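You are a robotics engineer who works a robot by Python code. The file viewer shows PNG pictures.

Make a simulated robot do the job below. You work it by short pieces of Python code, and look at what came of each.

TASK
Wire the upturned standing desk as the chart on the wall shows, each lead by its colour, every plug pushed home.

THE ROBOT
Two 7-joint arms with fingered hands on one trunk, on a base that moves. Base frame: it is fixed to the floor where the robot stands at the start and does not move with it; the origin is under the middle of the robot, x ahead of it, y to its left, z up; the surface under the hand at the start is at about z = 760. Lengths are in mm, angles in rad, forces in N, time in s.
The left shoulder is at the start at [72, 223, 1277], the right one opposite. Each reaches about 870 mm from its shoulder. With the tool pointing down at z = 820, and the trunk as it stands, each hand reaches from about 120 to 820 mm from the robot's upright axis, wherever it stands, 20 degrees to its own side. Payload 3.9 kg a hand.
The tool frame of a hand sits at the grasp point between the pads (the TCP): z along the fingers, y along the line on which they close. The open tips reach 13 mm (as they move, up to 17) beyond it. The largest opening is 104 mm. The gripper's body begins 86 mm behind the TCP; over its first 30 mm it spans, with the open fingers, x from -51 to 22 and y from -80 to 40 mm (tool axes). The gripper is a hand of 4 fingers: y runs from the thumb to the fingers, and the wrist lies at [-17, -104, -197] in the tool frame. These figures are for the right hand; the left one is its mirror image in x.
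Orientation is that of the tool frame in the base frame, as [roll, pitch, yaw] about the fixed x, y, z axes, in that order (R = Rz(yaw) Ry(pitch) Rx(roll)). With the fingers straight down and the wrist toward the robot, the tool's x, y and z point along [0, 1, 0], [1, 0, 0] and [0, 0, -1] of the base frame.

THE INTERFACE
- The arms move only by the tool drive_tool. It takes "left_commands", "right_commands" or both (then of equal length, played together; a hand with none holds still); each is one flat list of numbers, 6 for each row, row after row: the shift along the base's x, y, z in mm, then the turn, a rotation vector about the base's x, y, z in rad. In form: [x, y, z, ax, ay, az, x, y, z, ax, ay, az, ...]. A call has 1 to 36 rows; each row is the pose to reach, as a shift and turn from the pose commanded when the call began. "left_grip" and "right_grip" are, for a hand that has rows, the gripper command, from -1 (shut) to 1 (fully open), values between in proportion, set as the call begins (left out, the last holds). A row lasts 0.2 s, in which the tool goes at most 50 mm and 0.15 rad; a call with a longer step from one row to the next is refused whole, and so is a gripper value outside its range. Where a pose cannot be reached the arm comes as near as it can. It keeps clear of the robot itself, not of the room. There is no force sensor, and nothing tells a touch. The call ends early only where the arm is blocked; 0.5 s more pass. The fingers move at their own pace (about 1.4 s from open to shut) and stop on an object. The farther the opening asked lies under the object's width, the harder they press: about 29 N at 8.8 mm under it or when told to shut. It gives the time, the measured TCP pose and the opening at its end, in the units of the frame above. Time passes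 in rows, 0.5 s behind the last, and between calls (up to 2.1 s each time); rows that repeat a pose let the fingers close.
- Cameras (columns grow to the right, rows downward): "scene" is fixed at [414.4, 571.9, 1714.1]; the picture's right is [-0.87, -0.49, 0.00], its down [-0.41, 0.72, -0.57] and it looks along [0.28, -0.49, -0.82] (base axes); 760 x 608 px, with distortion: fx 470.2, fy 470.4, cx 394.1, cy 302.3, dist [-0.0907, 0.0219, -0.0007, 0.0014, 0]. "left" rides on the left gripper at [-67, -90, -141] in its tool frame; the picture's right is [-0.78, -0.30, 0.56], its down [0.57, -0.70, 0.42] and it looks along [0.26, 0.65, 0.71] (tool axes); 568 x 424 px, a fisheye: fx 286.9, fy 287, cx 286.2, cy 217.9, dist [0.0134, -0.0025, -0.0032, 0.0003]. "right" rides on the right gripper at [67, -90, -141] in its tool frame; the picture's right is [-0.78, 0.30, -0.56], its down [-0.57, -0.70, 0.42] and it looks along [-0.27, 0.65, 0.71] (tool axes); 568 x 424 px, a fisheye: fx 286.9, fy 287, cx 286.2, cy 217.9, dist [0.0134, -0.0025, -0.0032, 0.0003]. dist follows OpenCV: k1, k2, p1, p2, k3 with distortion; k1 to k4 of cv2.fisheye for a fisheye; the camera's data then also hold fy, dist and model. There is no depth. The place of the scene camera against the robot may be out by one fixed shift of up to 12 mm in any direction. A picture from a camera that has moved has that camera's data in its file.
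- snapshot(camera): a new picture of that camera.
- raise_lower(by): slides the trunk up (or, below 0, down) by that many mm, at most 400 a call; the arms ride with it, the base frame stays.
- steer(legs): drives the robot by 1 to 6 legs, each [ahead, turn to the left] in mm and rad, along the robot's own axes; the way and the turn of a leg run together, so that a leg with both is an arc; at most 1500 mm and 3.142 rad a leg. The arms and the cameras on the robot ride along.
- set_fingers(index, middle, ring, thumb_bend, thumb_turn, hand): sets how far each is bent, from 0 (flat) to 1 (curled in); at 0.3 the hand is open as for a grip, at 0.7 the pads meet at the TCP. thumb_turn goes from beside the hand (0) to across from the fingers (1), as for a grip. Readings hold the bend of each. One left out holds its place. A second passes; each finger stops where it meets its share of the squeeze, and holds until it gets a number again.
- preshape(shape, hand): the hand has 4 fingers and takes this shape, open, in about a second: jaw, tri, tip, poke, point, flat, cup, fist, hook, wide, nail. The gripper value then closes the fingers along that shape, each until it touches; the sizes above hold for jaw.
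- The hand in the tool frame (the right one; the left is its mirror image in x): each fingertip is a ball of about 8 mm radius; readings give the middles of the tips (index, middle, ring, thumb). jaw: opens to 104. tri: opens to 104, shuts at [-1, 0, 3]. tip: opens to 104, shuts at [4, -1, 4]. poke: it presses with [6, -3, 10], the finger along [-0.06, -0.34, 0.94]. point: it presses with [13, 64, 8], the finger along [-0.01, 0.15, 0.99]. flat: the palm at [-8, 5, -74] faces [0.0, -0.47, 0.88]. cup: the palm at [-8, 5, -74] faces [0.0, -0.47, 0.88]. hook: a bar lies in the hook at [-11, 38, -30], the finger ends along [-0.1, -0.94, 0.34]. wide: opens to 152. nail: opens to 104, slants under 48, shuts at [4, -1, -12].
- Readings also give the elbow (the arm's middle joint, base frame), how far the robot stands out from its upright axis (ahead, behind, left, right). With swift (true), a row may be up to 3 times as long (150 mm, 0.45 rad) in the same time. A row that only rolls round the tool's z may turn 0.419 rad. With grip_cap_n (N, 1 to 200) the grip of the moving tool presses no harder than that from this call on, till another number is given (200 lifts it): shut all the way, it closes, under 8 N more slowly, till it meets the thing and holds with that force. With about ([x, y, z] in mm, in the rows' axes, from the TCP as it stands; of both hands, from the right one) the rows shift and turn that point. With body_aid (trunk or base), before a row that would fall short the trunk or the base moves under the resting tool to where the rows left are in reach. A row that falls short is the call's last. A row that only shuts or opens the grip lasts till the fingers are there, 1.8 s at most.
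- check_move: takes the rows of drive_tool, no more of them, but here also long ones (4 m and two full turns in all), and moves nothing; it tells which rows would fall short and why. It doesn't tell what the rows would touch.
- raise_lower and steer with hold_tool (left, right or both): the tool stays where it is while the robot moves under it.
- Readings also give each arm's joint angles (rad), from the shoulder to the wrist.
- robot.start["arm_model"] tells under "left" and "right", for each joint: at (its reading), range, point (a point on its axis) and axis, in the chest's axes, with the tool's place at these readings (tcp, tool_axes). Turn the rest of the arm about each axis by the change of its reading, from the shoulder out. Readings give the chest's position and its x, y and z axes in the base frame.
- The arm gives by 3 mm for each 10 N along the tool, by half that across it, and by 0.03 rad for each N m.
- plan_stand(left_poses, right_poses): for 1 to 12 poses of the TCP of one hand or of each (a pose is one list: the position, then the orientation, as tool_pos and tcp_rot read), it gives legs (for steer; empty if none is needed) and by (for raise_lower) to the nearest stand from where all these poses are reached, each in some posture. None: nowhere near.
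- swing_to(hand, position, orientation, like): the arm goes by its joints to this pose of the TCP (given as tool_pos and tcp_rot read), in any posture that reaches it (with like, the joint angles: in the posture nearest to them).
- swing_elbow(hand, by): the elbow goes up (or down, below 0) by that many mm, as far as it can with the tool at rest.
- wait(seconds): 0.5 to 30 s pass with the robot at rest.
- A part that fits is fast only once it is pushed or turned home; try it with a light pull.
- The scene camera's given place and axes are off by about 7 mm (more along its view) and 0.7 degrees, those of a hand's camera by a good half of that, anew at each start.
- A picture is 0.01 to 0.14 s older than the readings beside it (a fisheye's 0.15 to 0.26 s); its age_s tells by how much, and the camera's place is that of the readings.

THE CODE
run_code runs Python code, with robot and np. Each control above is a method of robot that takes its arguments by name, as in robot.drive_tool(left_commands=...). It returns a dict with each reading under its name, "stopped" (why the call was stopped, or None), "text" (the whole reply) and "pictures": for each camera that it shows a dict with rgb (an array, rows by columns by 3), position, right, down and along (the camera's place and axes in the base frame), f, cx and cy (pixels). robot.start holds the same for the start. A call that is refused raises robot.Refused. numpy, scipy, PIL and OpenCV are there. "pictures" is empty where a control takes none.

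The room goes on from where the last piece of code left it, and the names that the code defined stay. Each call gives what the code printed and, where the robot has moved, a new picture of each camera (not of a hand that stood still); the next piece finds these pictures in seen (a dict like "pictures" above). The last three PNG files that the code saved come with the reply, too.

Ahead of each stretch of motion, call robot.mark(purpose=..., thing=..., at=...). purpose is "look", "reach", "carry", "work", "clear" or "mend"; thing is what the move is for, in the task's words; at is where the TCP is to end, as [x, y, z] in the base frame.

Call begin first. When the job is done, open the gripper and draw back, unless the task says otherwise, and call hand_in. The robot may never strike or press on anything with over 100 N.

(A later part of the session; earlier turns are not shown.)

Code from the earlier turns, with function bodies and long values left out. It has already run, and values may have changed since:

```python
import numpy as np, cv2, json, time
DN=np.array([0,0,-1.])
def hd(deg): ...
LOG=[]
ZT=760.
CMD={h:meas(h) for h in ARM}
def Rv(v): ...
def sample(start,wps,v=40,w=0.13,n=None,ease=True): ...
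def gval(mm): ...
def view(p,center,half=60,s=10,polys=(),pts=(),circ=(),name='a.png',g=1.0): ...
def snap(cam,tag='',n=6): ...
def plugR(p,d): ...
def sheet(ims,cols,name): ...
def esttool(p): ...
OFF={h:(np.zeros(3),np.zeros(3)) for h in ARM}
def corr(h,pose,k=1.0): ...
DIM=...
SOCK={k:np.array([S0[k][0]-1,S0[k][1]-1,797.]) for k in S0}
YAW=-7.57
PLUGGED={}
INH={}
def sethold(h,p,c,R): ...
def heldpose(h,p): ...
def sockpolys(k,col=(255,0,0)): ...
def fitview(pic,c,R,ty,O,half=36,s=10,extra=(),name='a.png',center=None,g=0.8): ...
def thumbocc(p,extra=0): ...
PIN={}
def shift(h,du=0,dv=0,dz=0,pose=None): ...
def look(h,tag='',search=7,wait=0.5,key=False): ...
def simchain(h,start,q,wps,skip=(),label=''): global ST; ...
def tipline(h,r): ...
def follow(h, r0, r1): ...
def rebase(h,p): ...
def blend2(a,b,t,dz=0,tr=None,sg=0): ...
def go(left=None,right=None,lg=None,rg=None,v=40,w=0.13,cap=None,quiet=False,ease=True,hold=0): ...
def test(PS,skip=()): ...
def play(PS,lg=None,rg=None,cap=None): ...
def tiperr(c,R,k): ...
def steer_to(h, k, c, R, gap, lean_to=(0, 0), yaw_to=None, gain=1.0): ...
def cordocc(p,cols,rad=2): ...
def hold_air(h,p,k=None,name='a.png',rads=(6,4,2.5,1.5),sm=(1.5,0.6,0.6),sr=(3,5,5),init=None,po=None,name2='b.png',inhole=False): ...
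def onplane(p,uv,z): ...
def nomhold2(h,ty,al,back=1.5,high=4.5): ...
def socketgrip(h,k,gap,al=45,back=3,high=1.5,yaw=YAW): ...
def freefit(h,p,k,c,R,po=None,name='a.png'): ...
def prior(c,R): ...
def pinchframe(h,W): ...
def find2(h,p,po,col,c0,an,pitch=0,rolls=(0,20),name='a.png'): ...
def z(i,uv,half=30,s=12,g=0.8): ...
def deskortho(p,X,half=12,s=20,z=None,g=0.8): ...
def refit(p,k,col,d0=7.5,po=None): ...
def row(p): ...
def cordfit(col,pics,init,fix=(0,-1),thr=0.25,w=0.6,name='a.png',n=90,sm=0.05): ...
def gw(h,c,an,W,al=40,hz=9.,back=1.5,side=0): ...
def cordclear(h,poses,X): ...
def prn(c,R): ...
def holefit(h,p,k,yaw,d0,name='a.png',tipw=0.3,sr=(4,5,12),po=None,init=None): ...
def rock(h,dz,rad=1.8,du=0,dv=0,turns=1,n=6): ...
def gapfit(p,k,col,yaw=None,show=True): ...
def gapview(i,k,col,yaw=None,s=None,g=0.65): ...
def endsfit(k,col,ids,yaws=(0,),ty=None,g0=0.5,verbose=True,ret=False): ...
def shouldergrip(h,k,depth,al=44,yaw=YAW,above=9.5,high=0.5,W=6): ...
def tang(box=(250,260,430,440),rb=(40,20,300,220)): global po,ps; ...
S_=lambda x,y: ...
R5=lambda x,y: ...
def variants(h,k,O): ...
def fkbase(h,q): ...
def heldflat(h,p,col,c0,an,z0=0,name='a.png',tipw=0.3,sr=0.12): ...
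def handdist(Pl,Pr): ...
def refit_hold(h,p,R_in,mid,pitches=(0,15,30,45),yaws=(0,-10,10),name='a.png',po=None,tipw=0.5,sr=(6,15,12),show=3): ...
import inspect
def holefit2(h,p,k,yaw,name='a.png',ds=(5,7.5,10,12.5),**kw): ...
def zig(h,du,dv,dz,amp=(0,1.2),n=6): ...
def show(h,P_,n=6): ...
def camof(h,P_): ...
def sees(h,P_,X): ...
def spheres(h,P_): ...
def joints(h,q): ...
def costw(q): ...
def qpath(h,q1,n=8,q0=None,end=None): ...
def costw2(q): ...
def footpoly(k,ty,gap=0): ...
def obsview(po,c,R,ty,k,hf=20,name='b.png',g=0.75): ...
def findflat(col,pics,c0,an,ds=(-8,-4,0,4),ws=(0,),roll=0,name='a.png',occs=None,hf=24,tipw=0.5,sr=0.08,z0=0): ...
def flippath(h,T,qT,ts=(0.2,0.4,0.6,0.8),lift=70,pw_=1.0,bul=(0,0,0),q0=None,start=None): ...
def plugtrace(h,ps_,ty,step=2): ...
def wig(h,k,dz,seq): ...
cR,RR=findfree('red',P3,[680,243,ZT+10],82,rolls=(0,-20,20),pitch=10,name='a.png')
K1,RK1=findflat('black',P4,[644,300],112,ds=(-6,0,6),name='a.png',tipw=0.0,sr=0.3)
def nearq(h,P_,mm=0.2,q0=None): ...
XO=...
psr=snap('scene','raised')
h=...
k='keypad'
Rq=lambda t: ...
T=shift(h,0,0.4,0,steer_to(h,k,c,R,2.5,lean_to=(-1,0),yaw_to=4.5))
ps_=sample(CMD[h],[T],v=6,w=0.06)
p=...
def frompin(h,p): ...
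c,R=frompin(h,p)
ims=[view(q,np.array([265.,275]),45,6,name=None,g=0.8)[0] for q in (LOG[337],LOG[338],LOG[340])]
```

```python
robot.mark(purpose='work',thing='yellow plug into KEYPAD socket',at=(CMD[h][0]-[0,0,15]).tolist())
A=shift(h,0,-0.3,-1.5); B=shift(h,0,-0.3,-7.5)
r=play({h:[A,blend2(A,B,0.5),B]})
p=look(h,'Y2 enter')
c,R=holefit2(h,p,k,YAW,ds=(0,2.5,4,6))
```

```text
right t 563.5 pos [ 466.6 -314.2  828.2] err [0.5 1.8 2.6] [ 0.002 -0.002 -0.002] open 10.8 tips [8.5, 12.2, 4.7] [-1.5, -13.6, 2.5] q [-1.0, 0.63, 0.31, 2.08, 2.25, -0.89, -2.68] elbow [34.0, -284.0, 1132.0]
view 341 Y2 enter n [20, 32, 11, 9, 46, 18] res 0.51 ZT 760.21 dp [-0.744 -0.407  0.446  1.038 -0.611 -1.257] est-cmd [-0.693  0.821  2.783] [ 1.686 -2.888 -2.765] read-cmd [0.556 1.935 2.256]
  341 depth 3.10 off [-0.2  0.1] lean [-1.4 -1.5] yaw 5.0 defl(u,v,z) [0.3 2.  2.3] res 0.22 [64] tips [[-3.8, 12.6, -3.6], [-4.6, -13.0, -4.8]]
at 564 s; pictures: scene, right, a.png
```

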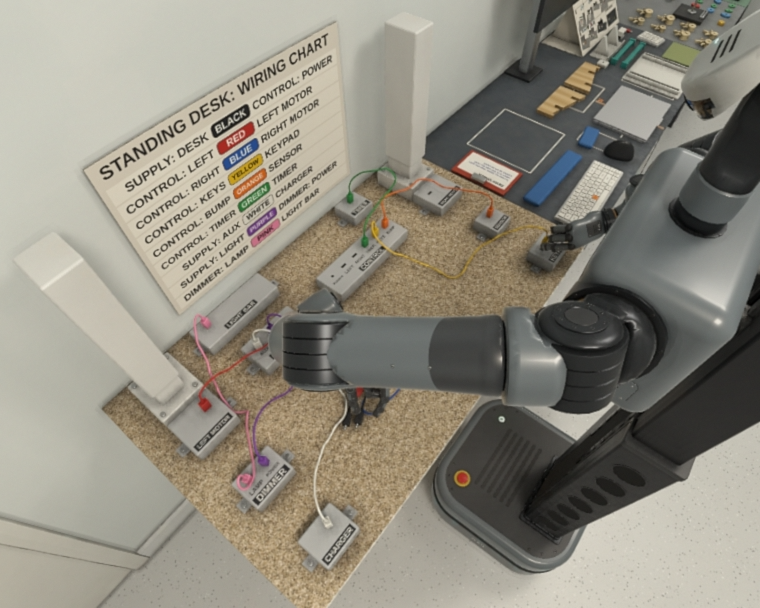

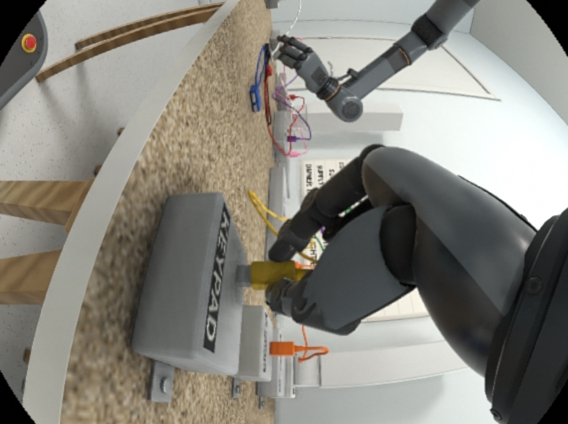

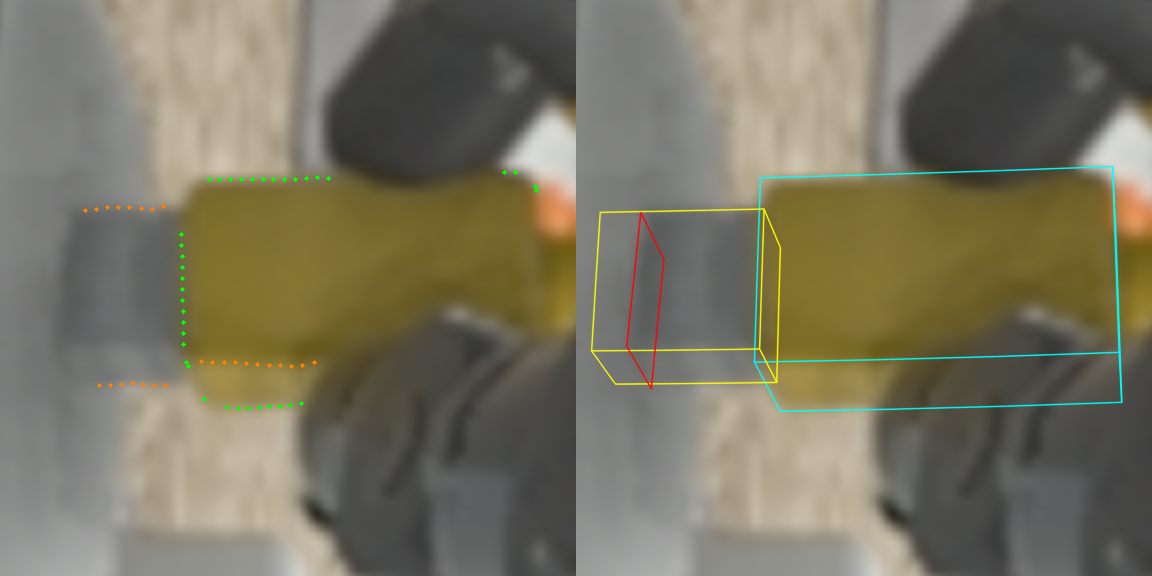

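```python
r=play({h:zig(h,0.3,-4.0,10,amp=(0.6,0.4),n=6)},rg=-1,cap=22)
p=look(h,'Y2 push')
c,R=holefit2(h,p,k,YAW)
```

```text
BAD None
right t 565.4 pos [ 465.  -315.9  822. ] err [-0.9  4.1  6.4] [ 0.008 -0.004 -0.   ] open 9.7 tips [8.5, 11.6, 3.9] [-2.1, -10.2, 1.2] q [-0.97, 0.57, 0.32, 2.05, 2.19, -0.95, -2.66] elbow [35.0, -272.0, 1117.0]
view 342 Y2 push n [22, 34, 12, 10, 37, 15] res 0.50 ZT 760.21 dp [-0.154  0.169  0.537 -1.385 -1.961 -1.133] est-cmd [-0.648  4.107  6.842] [ 7.33  -6.588 -0.161] read-cmd [-0.814  4.039  6.356]
  342 depth 6.20 off [1.  0.7] lean [9.4 2.8] yaw 5.9 defl(u,v,z) [-1.3  3.9  6.4] res 0.23 [60] tips [[-0.4, 13.8, 0.7], [-4.4, -10.3, 0.1]]
at 566 s; pictures: scene, right, a.png
```

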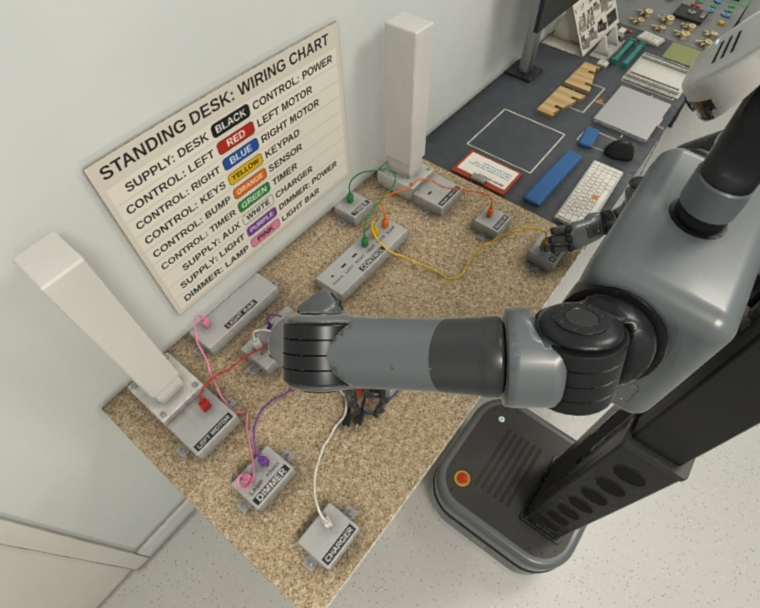

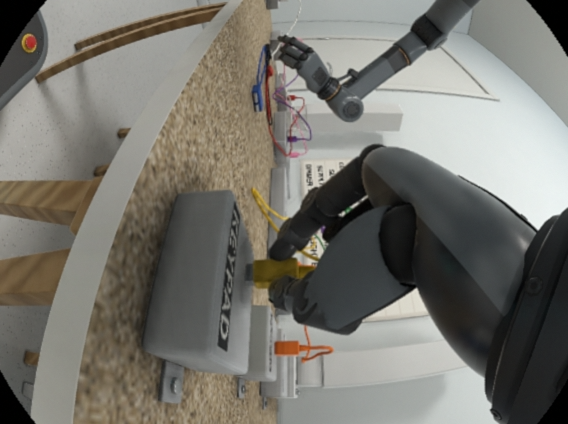

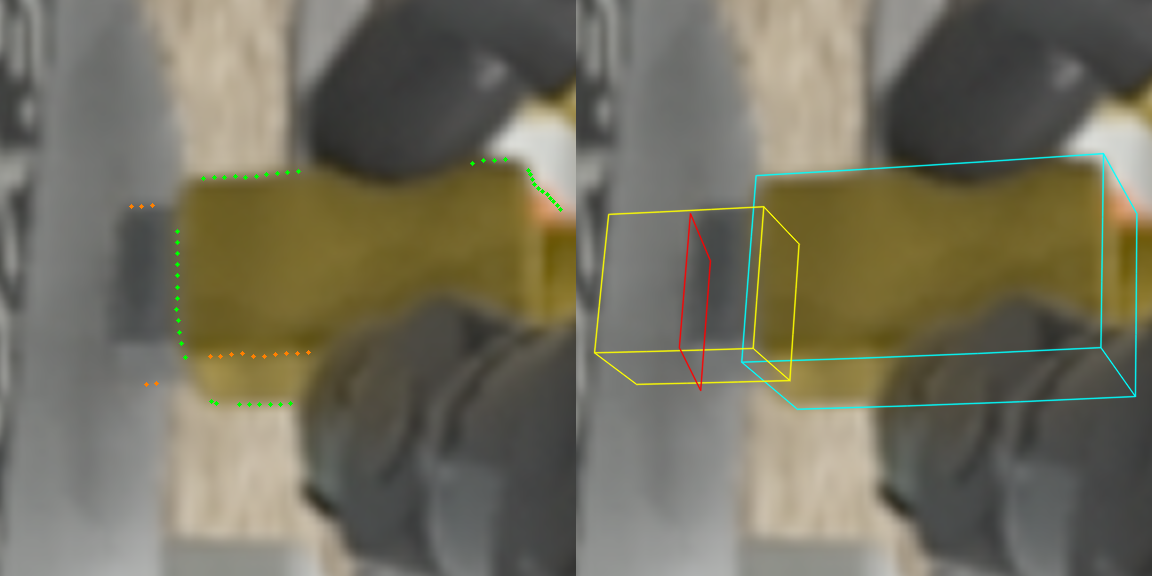

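```python
XM=[]
src=inspect.getsource(holefit).replace("oc=[thumbocc(p)]+","_o1=thumbocc(p); _o2=cordocc(p,XM) if XM else (lambda X:False); oc=[lambda X:_o1(X) or _o2(X)]+"); exec(src)
XM[:]=['orange']
r=play({h:zig(h,1.8,-1.6,3.8,amp=(0.6,0.7),n=6)})
p=look(h,'Y2 push2')
c,R=holefit2(h,p,k,YAW,sr=(4,3,6))
```

```text
BAD None
right t 567.4 pos [ 466.4 -317.7  817.2] err [-1.1  4.2  5.4] [ 0.009 -0.003  0.001] open 10.3 tips [8.2, 13.5, 4.6] [-1.3, -11.5, 0.9] q [-0.96, 0.57, 0.32, 2.04, 2.19, -0.95, -2.66] elbow [38.0, -274.0, 1115.0]
view 343 Y2 push2 n [17, 31, 15, 9, 24] res 0.48 ZT 760.21 dp [-0.043  0.185  0.317 -0.827 -0.631 -0.417] est-cmd [-1.416  3.937  6.025] [ 8.345 -5.329  1.517] read-cmd [-0.988  4.162  5.256]
  343 depth 12.12 off [-0.  -0.1] lean [-0.5  1. ] yaw 3.8 defl(u,v,z) [-1.5  4.   5.3] res 0.11 [48] tips [[-2.0, 13.8, -1.6], [-4.4, -13.0, -3.8]]
at 568 s; pictures: scene, right, a.png
```

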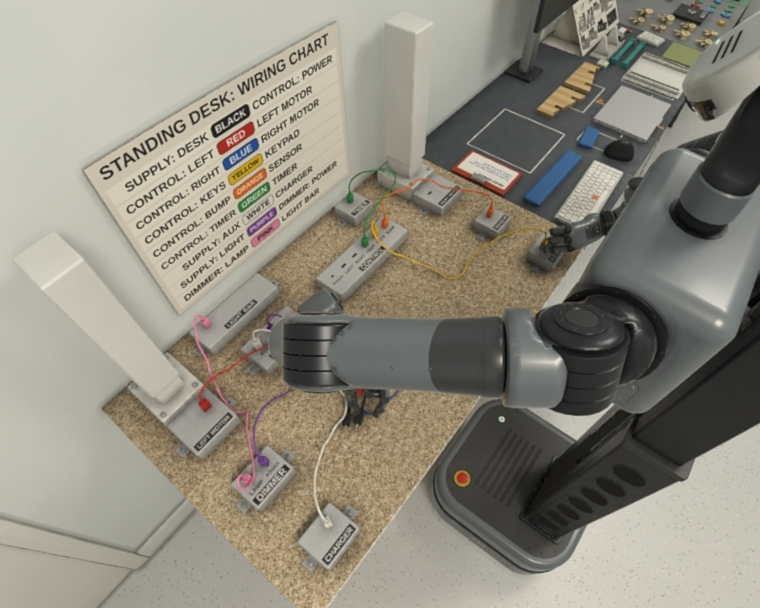

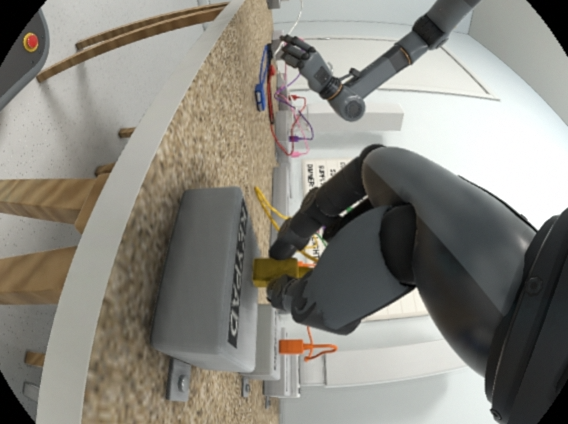

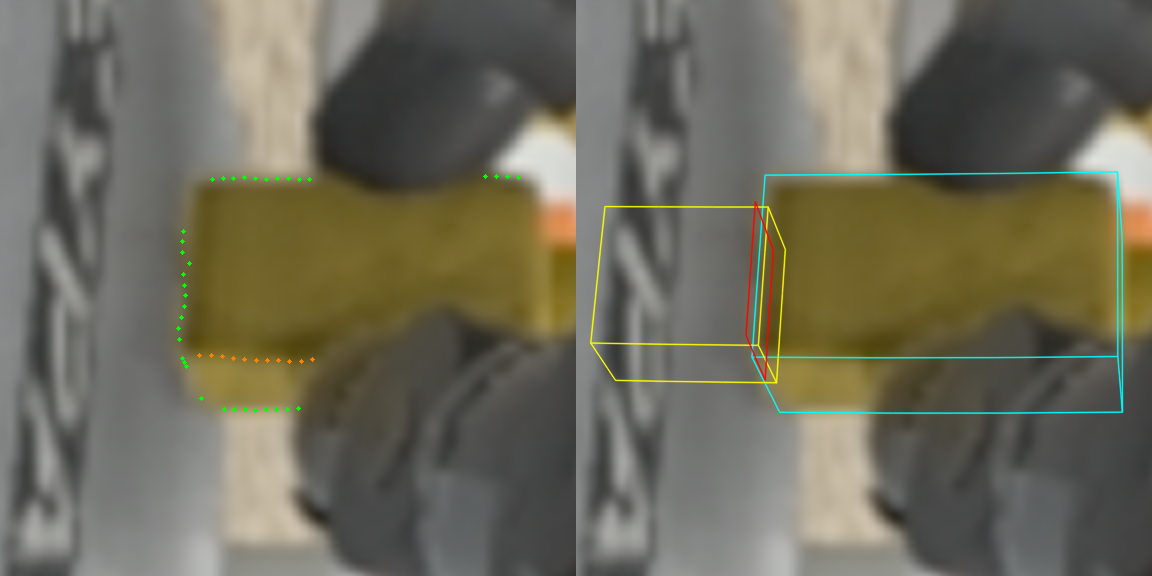

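```python
r=play({h:zig(h,0.3,-0.2,3.2,amp=(0.5,0.5),n=4)})
p=look(h,'Y2 home')
c,R=holefit2(h,p,k,YAW,ds=(11,12.5,13),sr=(4,3,6))
```

```text
BAD None
right t 569.2 pos [ 465.5 -317.5  814.8] err [-2.3  4.6  6.2] [ 0.01  -0.003 -0.002] open 10.3 tips [8.2, 13.4, 4.9] [-3.2, -10.0, 1.4] q [-0.96, 0.56, 0.32, 2.03, 2.19, -0.96, -2.66] elbow [37.0, -274.0, 1112.0]
view 344 Y2 home n [16, 30, 10, 9, 22] res 0.53 ZT 760.21 dp [-0.433  0.043  0.814 -1.193 -0.632 -1.601] est-cmd [-2.434  3.894  6.636] [10.549 -5.534 -0.291] read-cmd [-2.259  4.6    6.056]
  344 depth 12.40 off [-0.1 -0.3] lean [-0.9  0.2] yaw 3.7 defl(u,v,z) [-2.8  4.3  6.1] res 0.12 [47] tips [[0.4, 13.2, -2.3], [-3.4, -12.8, -2.9]]
at 570 s; pictures: scene, a.png
```

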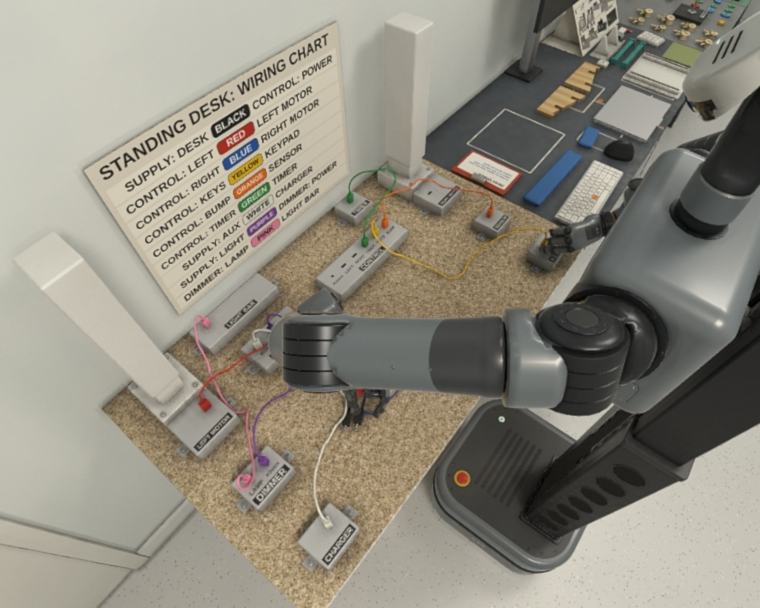

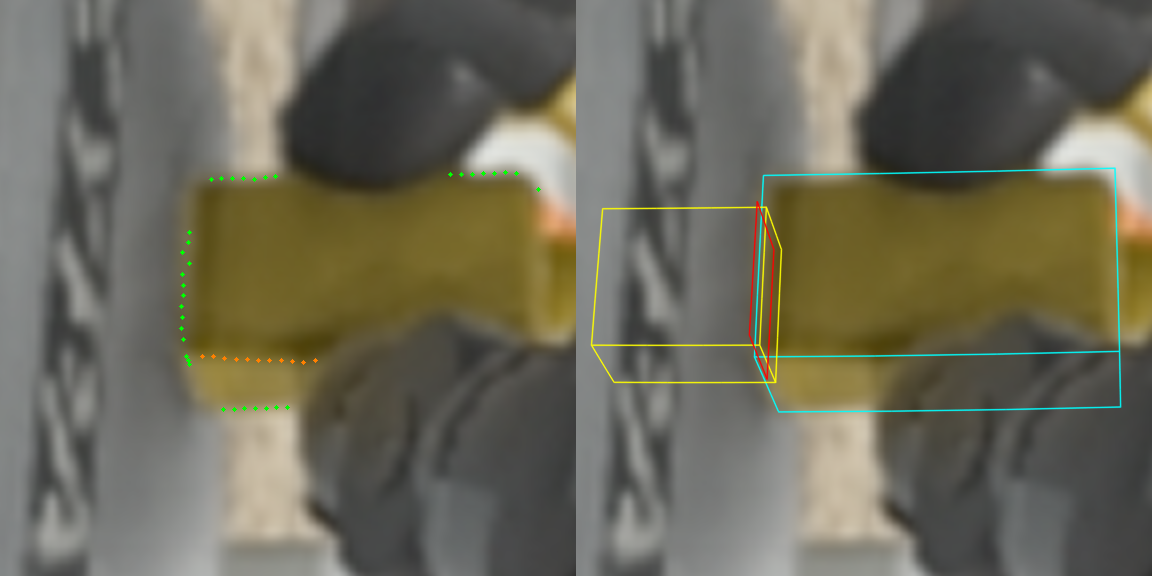

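```python
PLUGGED['keypad']='yellow'; XM[:]=[]
B=shift(h,-1.5,3.8,5.0)
r=play({h:[blend2(CMD[h],B,0.6),B]})
C=shift(h,-20,0,10,B); Dd=shift(h,-42,2,42,B)
robot.mark(purpose='clear',thing='yellow plug in KEYPAD socket',at=Dd[0].tolist())
r=go(right=[shift(h,-1,0,2.0)],rg=gval(26),hold=1,cap=16)
ps_=sample(CMD[h],[C,Dd],v=25)
if test({h:ps_},skip=('keypad',)):
    r=play({h:ps_}); p=look(h,'after keypad')
    c,R,inf=endsfit('keypad','yellow',[p['id']],ret=True); endsfit('sensor','orange',[338,340,p['id']])
    im1,_=view(p,SOCK[k]+[0,0,14],30,9,name=None,g=0.8)
    im2,_=view(p,SOCK[k]+[0,0,14],30,9,polys=[(footpoly(k,'usb'),(0,255,255)),(footpoly(k,'usb',27.2),(0,255,255))],name=None,g=0.8)
    sheet([im1,im2],2,'b.png')
```

```text
right t 570.6 pos [ 465.5 -317.1  817. ] err [-1.3  1.   3.4] [ 0.006 -0.001 -0.004] open 9.9 tips [8.6, 13.0, 4.0] [-2.0, -11.0, 1.0] q [-0.96, 0.56, 0.32, 2.04, 2.18, -0.94, -2.66] elbow [39.0, -272.0, 1116.0]
right t 571.5 pos [ 466.1 -316.8  818. ] err [0.3 1.2 2.4] [ 0.003 -0.    -0.004] open 18.0 tips [8.2, 16.9, 5.7] [-1.8, -15.1, 2.4] q [-0.97, 0.56, 0.32, 2.05, 2.18, -0.94, -2.66] elbow [38.0, -272.0, 1114.0]
right
 clear: [('thumbIP', (21.6, 'keypad', 0)), ('idxDIP', (27.5, 'keypad', 0)), ('idxPIP', (42.2, 'keypad', 0)), ('thumbbase', (49.7, 'keypad', 0)), ('midPIP', (53.2, 'keypad', 0))]
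 ik: maxerr 0.0 0.000 minmargin 0.13 qend [-1.022  0.205  0.517  2.206  1.953 -1.249 -2.527] elbow [  26. -175. 1096.]
  3 rows; every row is in reach
right t 572.8 pos [ 426.7 -310.6  858.2] err [1.3 0.  2.6] [ 0.003 -0.    -0.004] open 26.0 tips [9.7, 19.7, 4.7] [-1.5, -20.6, 2.5] q [-1.09, 0.37, 0.47, 2.2, 2.09, -1.11, -2.58] elbow [13.0, -209.0, 1125.0]
view 345 after keypad n [39, 43, 20, 84, 18, 27] res 0.44 ZT 760.22 dp [-1.031  0.71  -0.367 -1.509  0.461 -1.05 ] est-cmd [0.708 0.635 2.355] [ 1.465 -0.714 -3.051] read-cmd [1.498 0.22  2.456]
keypad centre h 14.44 gap 0.84 yaw 2 lean [-1.2  0. ] res 0.12
    view 345  bottom 1.17 (8) top 27.96 (14)
sensor centre h 14.31 gap 0.71 yaw 2 lean [0.4 0.4] res 0.10
    view 338  bottom - top -
    view 340  bottom 0.68 (2) top -
    view 345  bottom 0.74 (2) top -
at 573 s; pictures: scene, right, b.png
```

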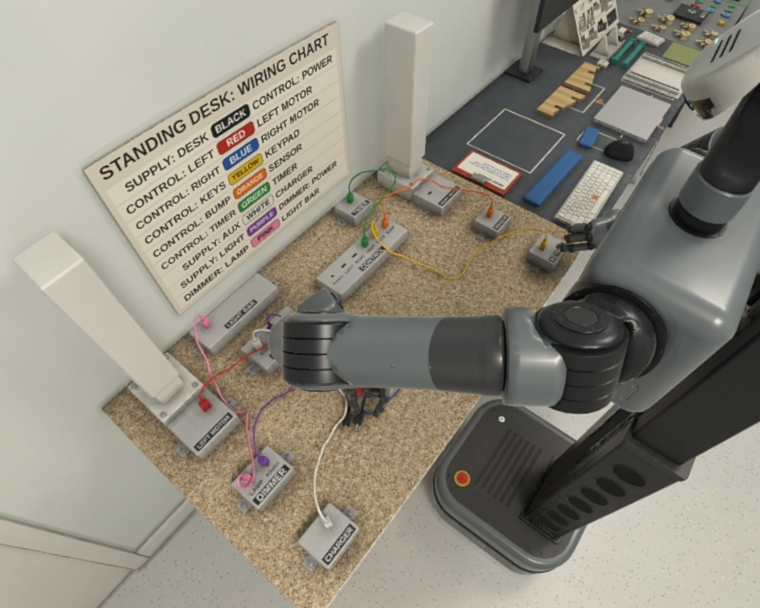

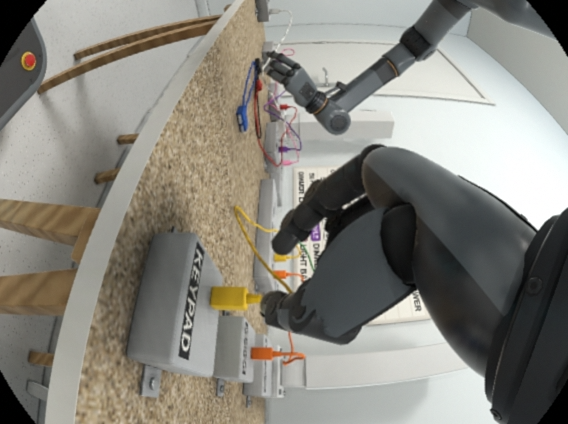

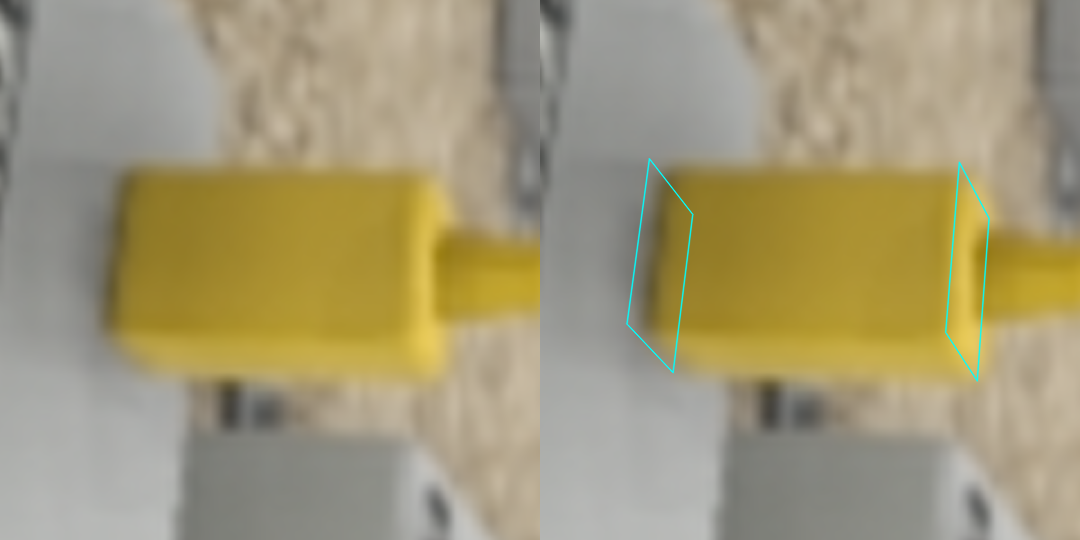

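```python
h='left'; pl=LOG[336]
P4=[pl]+[LOG[i] for i in (305,303,268)]; oc=[(lambda a_,b_:(lambda X:a_(X) or b_(X)))(thumbocc(pl),cordocc(pl,['white'])),None,None,None]
K1,RK1=findflat('black',P4,K1,106,ds=(-2,0,2),name=None,tipw=0.3,sr=0.15,occs=oc)
K2,RK2=findflat('black',P4,[665,311],106,ds=(-3,0,3),name=None,tipw=0.3,sr=0.15,occs=oc)
print((K2-K1)@RK1)
XW=cordfit('white',[pl,LOG[305],LOG[268],psr],np.array([[600,470,ZT+90],[652,413,ZT+55],[668,360,ZT+28],[672,325,ZT+17],[674,300,ZT+17],[692,278,ZT+22],[735,262,ZT+39],[790,256,ZT+58],[840,250,ZT+80],[890,252,ZT+105],[915,265,ZT+100],[920,275,ZT+64]]),fix=(-1,),name=None,sm=0.02)
def boxpolys(c,R,ty,col=(0,255,255)):
    w=DIM[ty]/2; out=[]
    for sx in (-1,1): out.append((np.array([c+R@(w*[sx,a,b_]) for a,b_ in ((-1,-1),(-1,1),(1,1),(1,-1),(-1,-1))]),col))
    for a,b_ in ((-1,-1),(-1,1),(1,1),(1,-1)): out.append((np.array([c+R@(w*[-1,a,b_]),c+R@(w*[1,a,b_])]),col))
    return out
view(pl,np.array([270.,330]),90,7,polys=boxpolys(K1,RK1,'barrel')+boxpolys(K2,RK2,'barrel')+boxpolys(cR,RR,'flat'),pts=[(X,(255,0,255)) for X in XW[::1]],name='a.png',g=0.7);
print(((XW[20:50:3]-K2)@RK2).round())
```

```text
[642.1 296.    7.5] yaw 106.3 pitch -4.3 roll -0.5
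    res 0.21 [36, 34, 21]
[642.1 296.    7.5] yaw 106.4 pitch -4.3 roll -0.6
    res 0.21 [36, 34, 21]
[642.1 296.    7.5] yaw 106.4 pitch -4.3 roll -0.6
    res 0.21 [36, 34, 21]
[664.9 307.8   8.9] yaw 105.1 pitch 1.8 roll 19.5
    res 0.22 [1, 26, 27, 21]
[664.9 307.7   8.9] yaw 105.4 pitch 1.9 roll 19.3
    res 0.22 [1, 26, 27, 21]
[664.5 309.    8.9] yaw 104.4 pitch 1.1 roll 20.9
    res 0.23 [1, 23, 25, 21]
[ 4.782 25.163 -1.509]
length 674
[[561.0, 560.0, 40.0], [670.0, 353.0, 36.0], [672.0, 306.0, 15.0], [671.0, 319.0, 20.0], [671.0, 323.0, 19.0], [672.0, 311.0, 15.0], [703.0, 276.0, 27.0], [811.0, 255.0, 65.0], [848.0, 253.0, 82.0], [841.0, 252.0, 80.0], [889.0, 254.0, 94.0], [917.0, 273.0, 77.0]]
[[  4.   4. -11.]
 [  8.   5. -13.]
 [ 11.   5. -14.]
 [ 13.   6. -14.]
 [ 13.   6. -12.]
 [ 12.   6. -10.]
 [  7.   5.  -8.]
 [ -2.   5.  -8.]
 [-16.   7. -12.]
 [-34.  15. -22.]]
at 573 s; pictures: a.png
```

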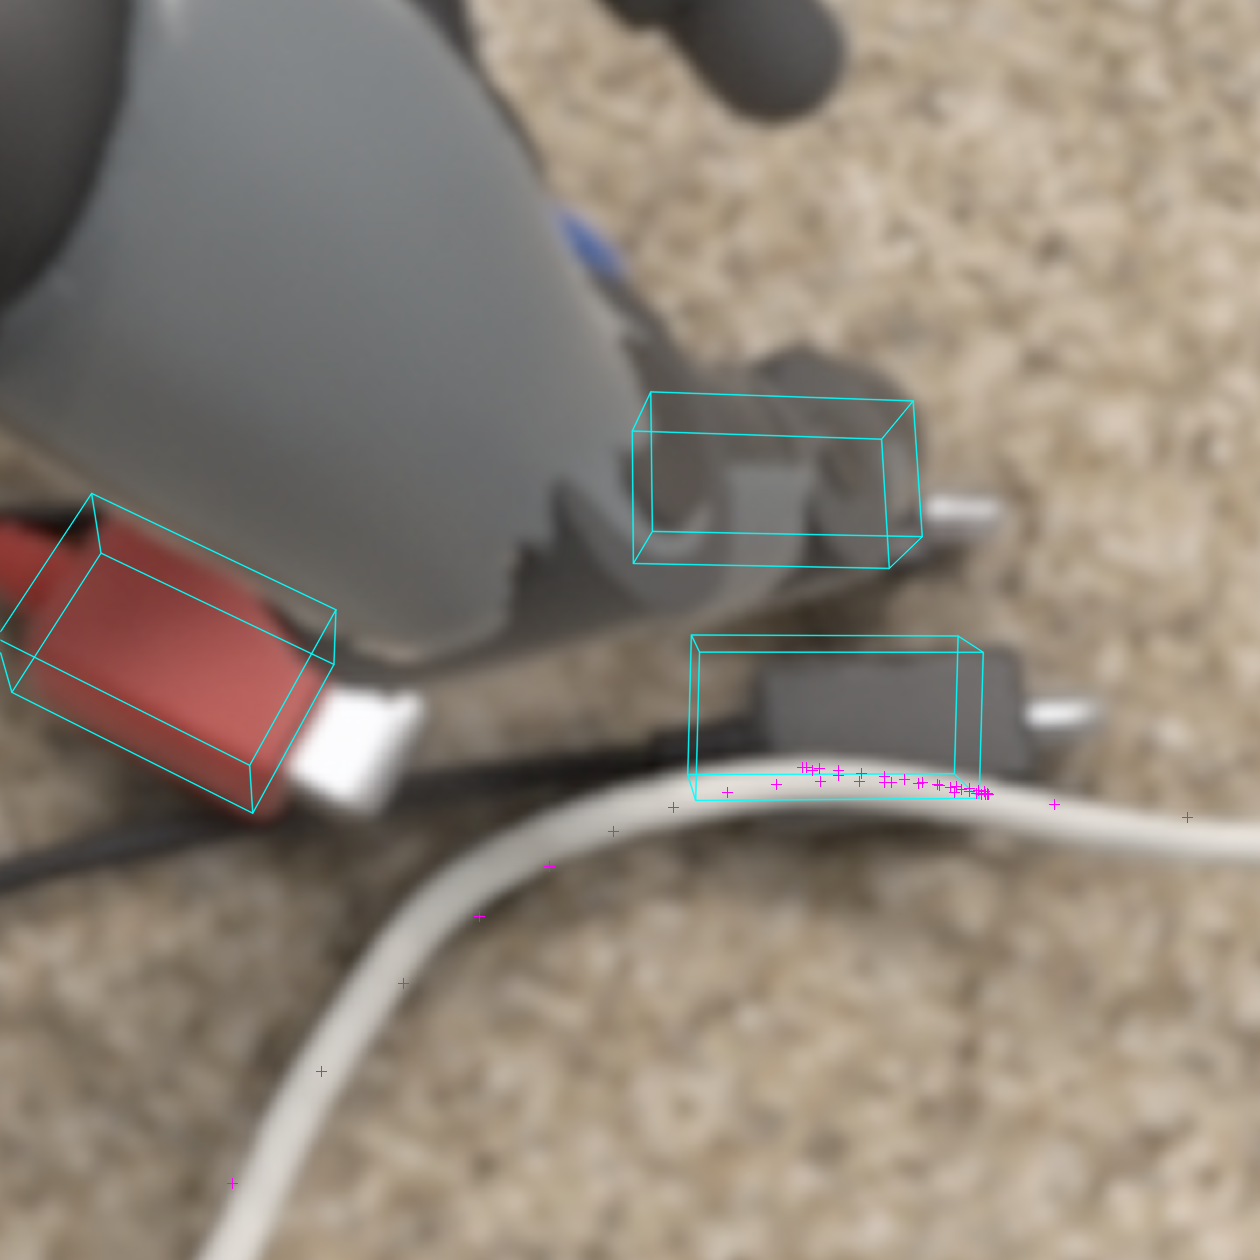

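```python
a1=onplane(pl,(322.9,312.7),ZT+6); a2=onplane(pl,(336.7,341.3),ZT+6.4); print(a1,a2)
anK=106; K1=a1-hd(anK)*22.6; K2=a2-hd(anK)*22.6; K1[2]=K2[2]=ZT+6.5; print(K1,K2,(K2-K1)@plugR(hd(anK),DN))
def tipsat(h,P_,r=None): return P_[0]+np.array((r or ST)[h+'_fingertips'])@P_[1].T
def placetip(h,P_,i,X): return (P_[0]+np.array(X)-tipsat(h,P_)[i],P_[1])
G0=gw(h,K1,anK,14.8,41,9,back=3); lf=hd(anK+90)
D1=corr(h,placetip(h,G0,3,K1*[1,1,0]-hd(anK)*3-lf*1.5+[0,0,ZT+21.5])); print(OFF[h],(D1[0]-CMD[h][0]).round(1))
cordclear(h,[D1],XW); print(((tipsat(h,D1)-K1)@plugR(hd(anK),DN)).round(1))
RW=(np.array([690,-190,940.]),Rv([0,0,np.radians(32)])@CMD['right'][1])
print([sees('right',RW,SOCK[kk]+[0,0,20]) for kk in ('c_right','c_left','c_power','s_desk')])
WR=[(CMD['right'][0]+[25,12,65],blend2(CMD['right'],RW,0.1)[1]),(np.array([560,-255,955.]),blend2(CMD['right'],RW,0.55)[1]),RW]
XY2=np.array([[469,-316,64],[475,-312,108],[520,-280,100],[570,-200,55],[620,-100,10],[650,-50,3],[760,-30,35],[830,-70,85],[862,-120,108],[866,-133,64]])+[0,0,ZT]
ps=snap('scene','s'); XY=cordfit('yellow',[LOG[345],ps],XY2,name='a.png',sm=0.02)
pr=sample(CMD['right'],WR); cordclear('right',pr,XY); cordclear('right',pr,XO); ok=test({'right':pr})
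```

```text
[637.986 320.68  766.217] [657.041 335.205 766.617]
[644.215 298.955 766.717] [663.27  313.48  766.717] [ 8.71  22.321  0.   ]
(array([0.912, 1.046, 2.766]), array([-0.003,  0.001,  0.005])) [ -4.   -1.2 -23.5]
 cord clearance [('thumbIP', (19, 0)), ('thumb', (20, 0)), ('thumbbase', (43, 0)), ('palm2', (48, 0)), ('palm', (50, 0))]
[[ -7.2 -39.6  -9.9]
 [-48.1 -10.3 -39.7]
 [-65.5  -1.7 -33.6]
 [ -3.9   0.4 -12.3]]
[(array([-15.,  19.]), 433), (array([-13.,  15.]), 464), (array([-12.,  12.]), 497), (array([-9.,  4.]), 632)]
length 605
[[469.0, -316.0, 64.0], [520.0, -296.0, 94.0], [590.0, -249.0, 60.0], [618.0, -183.0, 21.0], [629.0, -144.0, 2.0], [655.0, -130.0, 2.0], [702.0, -126.0, 13.0], [725.0, -122.0, 22.0], [742.0, -122.0, 16.0], [797.0, -133.0, -3.0], [860.0, -138.0, 15.0], [872.0, -133.0, 60.0]]
 cord clearance [('thumb', (43, 0)), ('idx', (46, 0)), ('idxDIP', (62, 0)), ('thumbIP', (71, 0)), ('midPIP', (79, 0))]
 cord clearance [('thumbbase', (122, 9)), ('cam', (124, 9)), ('flange', (129, 9)), ('thumbIP', (129, 7)), ('palm2', (131, 9))]
right
 clear: [('idxDIP', (66.8, 'plug keypad', 0)), ('thumbIP', (69.1, 'plug keypad', 0)), ('midPIP', (88.1, 'plug keypad', 0)), ('idxPIP', (90.6, 'plug keypad', 0)), ('ringPIP', (99.6, 'plug keypad', 0))]
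 ik: maxerr 0.0 0.000 minmargin 0.09 qend [-0.143  0.553  0.105  2.056  1.708 -1.303 -1.998] elbow [ 247. -323. 1010.]
  10 rows; every row is in reach
at 573 s; pictures: scene, a.png
```

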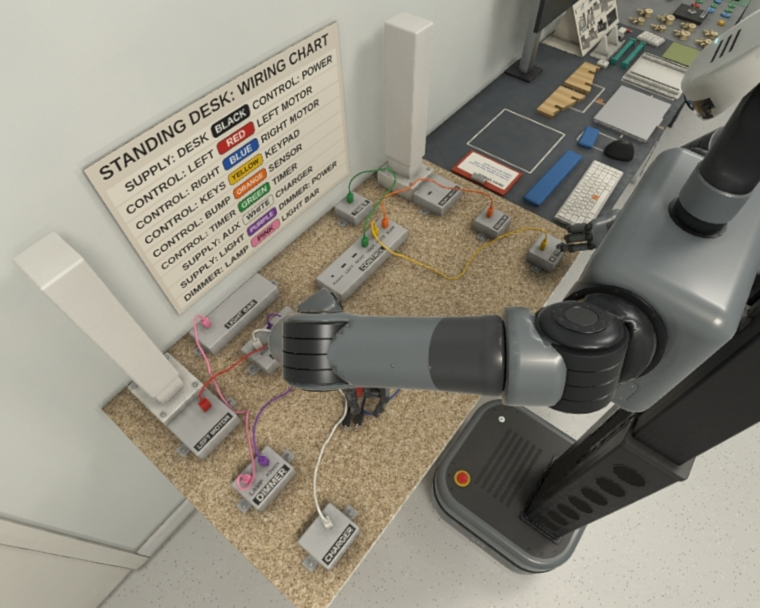

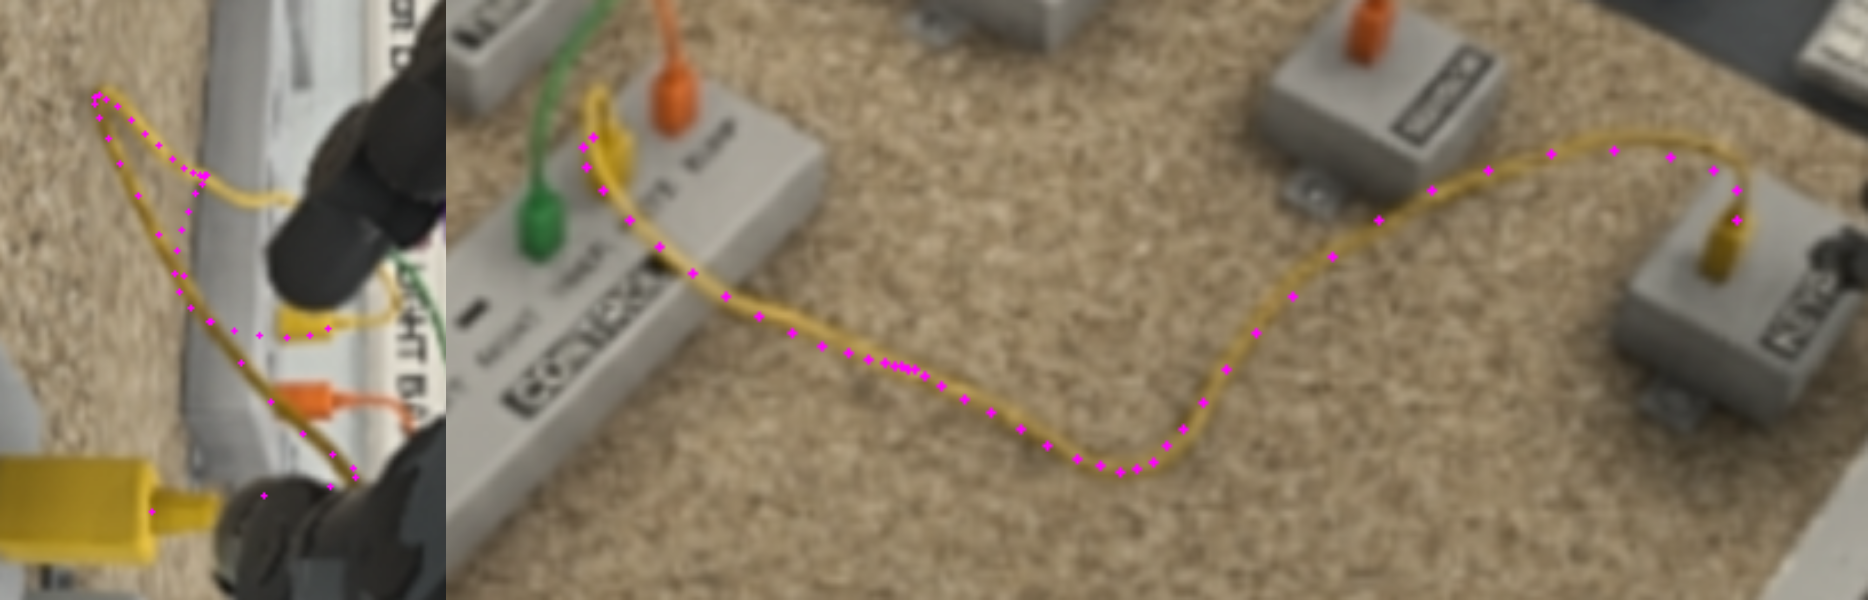

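```python
robot.mark(purpose='reach',thing='black plug',at=D1[0].tolist())
pl_=[CMD['left']]*5+sample(CMD['left'],[D1],v=7)
r=play({'right':pr,'left':pl_}); pw=look('right','wait control'); p=look('left','on K1',wait=0)
t_,Rt=esttool(p); T=t_+np.array(p['r'][h+'_fingertips'])@Rt.T; print(((T[[0,3]]-K1)@plugR(hd(anK),DN)).round(1))
view(p,np.array([280.,300]),70,7,polys=boxpolys(K1,plugR(hd(anK),DN),'barrel')+boxpolys(K2,plugR(hd(anK),DN),'barrel'),name='a.png',g=0.7);
```

```text
right t 576.4 pos [ 691.1 -190.5  941.2] err [ 1.1 -0.5  1.2] [-0.001  0.002 -0.005] open 26.0 tips [9.7, 19.7, 4.7] [-1.5, -20.6, 2.5] q [-0.15, 0.62, 0.08, 2.07, 1.75, -1.24, -1.99] elbow [245.0, -338.0, 1017.0]
left t 576.4 pos [629.5 284.2 780.6] err [0.9 1.1 3. ] [ 0.001 -0.004  0.002] open 23.9 tips [-8.0, 18.6, 4.0] [-1.7, -20.7, 2.1] q [1.23, 0.77, -2.12, 1.19, -0.99, 1.38, 1.35] elbow [619.0, 369.0, 1196.0]
view 347 wait control n [108, 50, 47, 73, 51, 58, 22, 14, 14, 13] res 0.22 ZT 760.22 dp [-0.734  0.069  0.408  0.772  0.365 -0.181] est-cmd [0.453 0.303 1.326] [ 0.111  3.003 -4.505] read-cmd [ 1.1 -0.7  1.3]
view 348 on K1 n [16, 55, 59, 78, 8, 72] res 0.23 ZT 760.23 dp [ 0.637 -0.832  0.763 -1.217  1.053  1.054] est-cmd [0.517 0.283 4.664] [-0.362 -2.839  1.102] read-cmd [0.768 1.006 3.251]
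[[ -7.1 -39.  -14.5]
 [ -3.1   0.4 -18.6]]
at 577 s; pictures: scene, right, left, a.png
```

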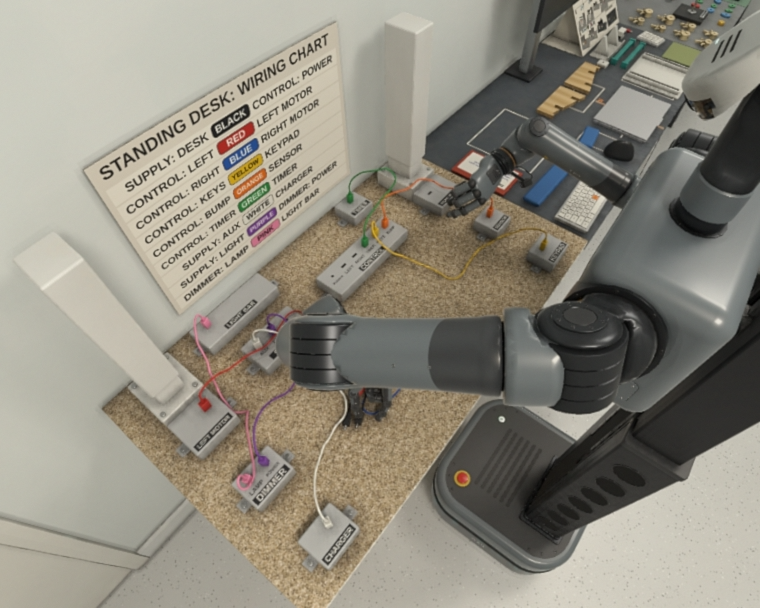

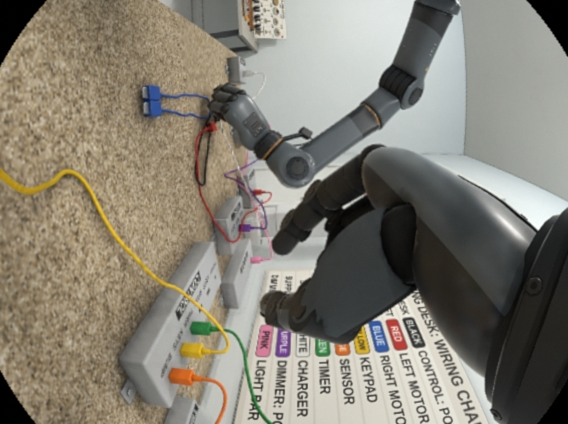

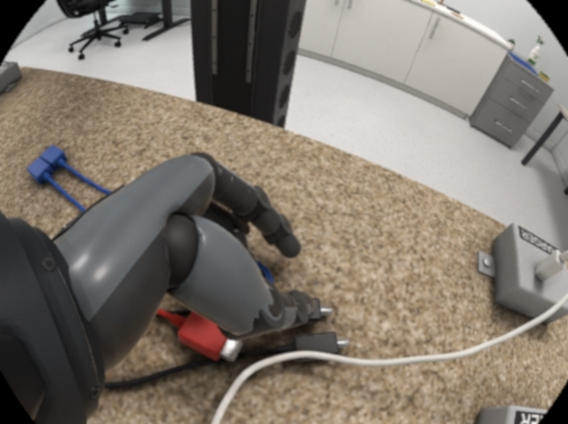

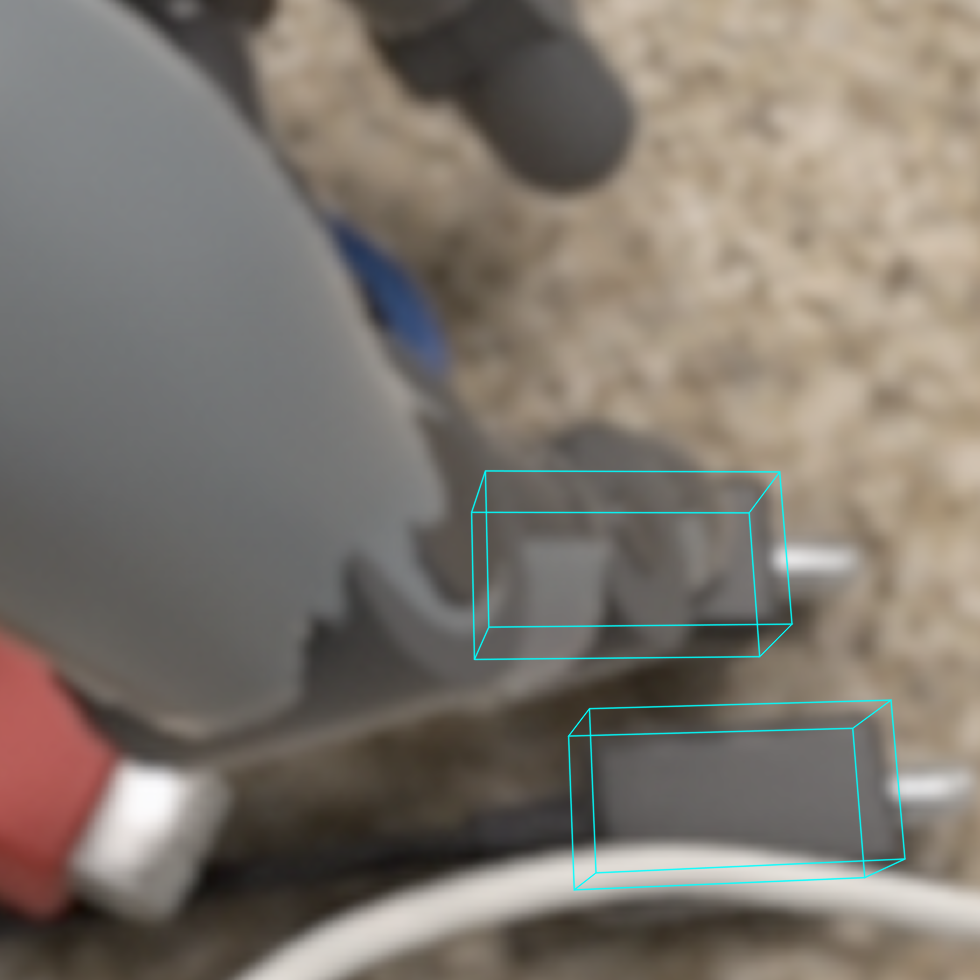

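```python
robot.mark(purpose='work',thing='slide the black plug clear of its twin',at=(CMD[h][0]+lf*20).tolist())
a0=CMD[h]; mv=lambda d,dz=0,al=0: (a0[0]+lf*d+hd(anK)*al+[0,0,dz],a0[1])
ps_=[mv(2,-0.7),mv(8,-0.7),mv(15,-0.7),mv(20,-0.7),mv(21,3),mv(17,7),mv(8,7),mv(2,6)]
r=play({h:ps_}); p=look(h,'K1 slid')
oc=[(lambda a_,b_:(lambda X:a_(X) or b_(X)))(thumbocc(p),cordocc(p,['white']))]
c,R=findflat('black',[p],K1+lf*20,anK+5,ds=(-3,0,3),ws=(-4,0,4),name=None,tipw=0.3,sr=0.1,occs=oc)
t_,Rt=esttool(p); T=t_+np.array(p['r'][h+'_fingertips'])@Rt.T; print(((T[[0,3]]-c)@R).round(1))
view(p,np.array([280.,300]),70,7,polys=boxpolys(c,R,'barrel')+boxpolys(K2,plugR(hd(anK),DN),'barrel'),name='a.png',g=0.7);
```

```text
left t 579.0 pos [626.3 284.1 784.8] err [-0.4  1.6  1.2] [-0.001  0.004  0.003] open 22.4 tips [-8.0, 18.6, 4.0] [0.3, -21.3, 3.1] q [1.24, 0.78, -2.11, 1.21, -0.99, 1.38, 1.36] elbow [617.0, 371.0, 1201.0]
view 349 K1 slid n [56, 16, 58, 76, 8, 69] res 0.22 ZT 760.23 dp [ 1.001  0.371  0.065 -2.367 -0.493  0.788] est-cmd [0.339 1.056 1.989] [-2.284  2.145  2.133] read-cmd [-0.209  1.357  1.351]
[607.6 297.4   6.4] yaw 67.1 pitch -0.0 roll 0.0
    res 0.16 [13]
[605.7 292.3   6.4] yaw 66.7 pitch -0.0 roll 0.0
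    res 0.16 [10]
[638.8 304.9   6.5] yaw 149.5 pitch -0.0 roll 0.1
    res 0.18 [10]
[[-15.    5.1 -18. ]
 [ 13.1  34.6 -19.9]]
at 580 s; pictures: scene, left, a.png
```

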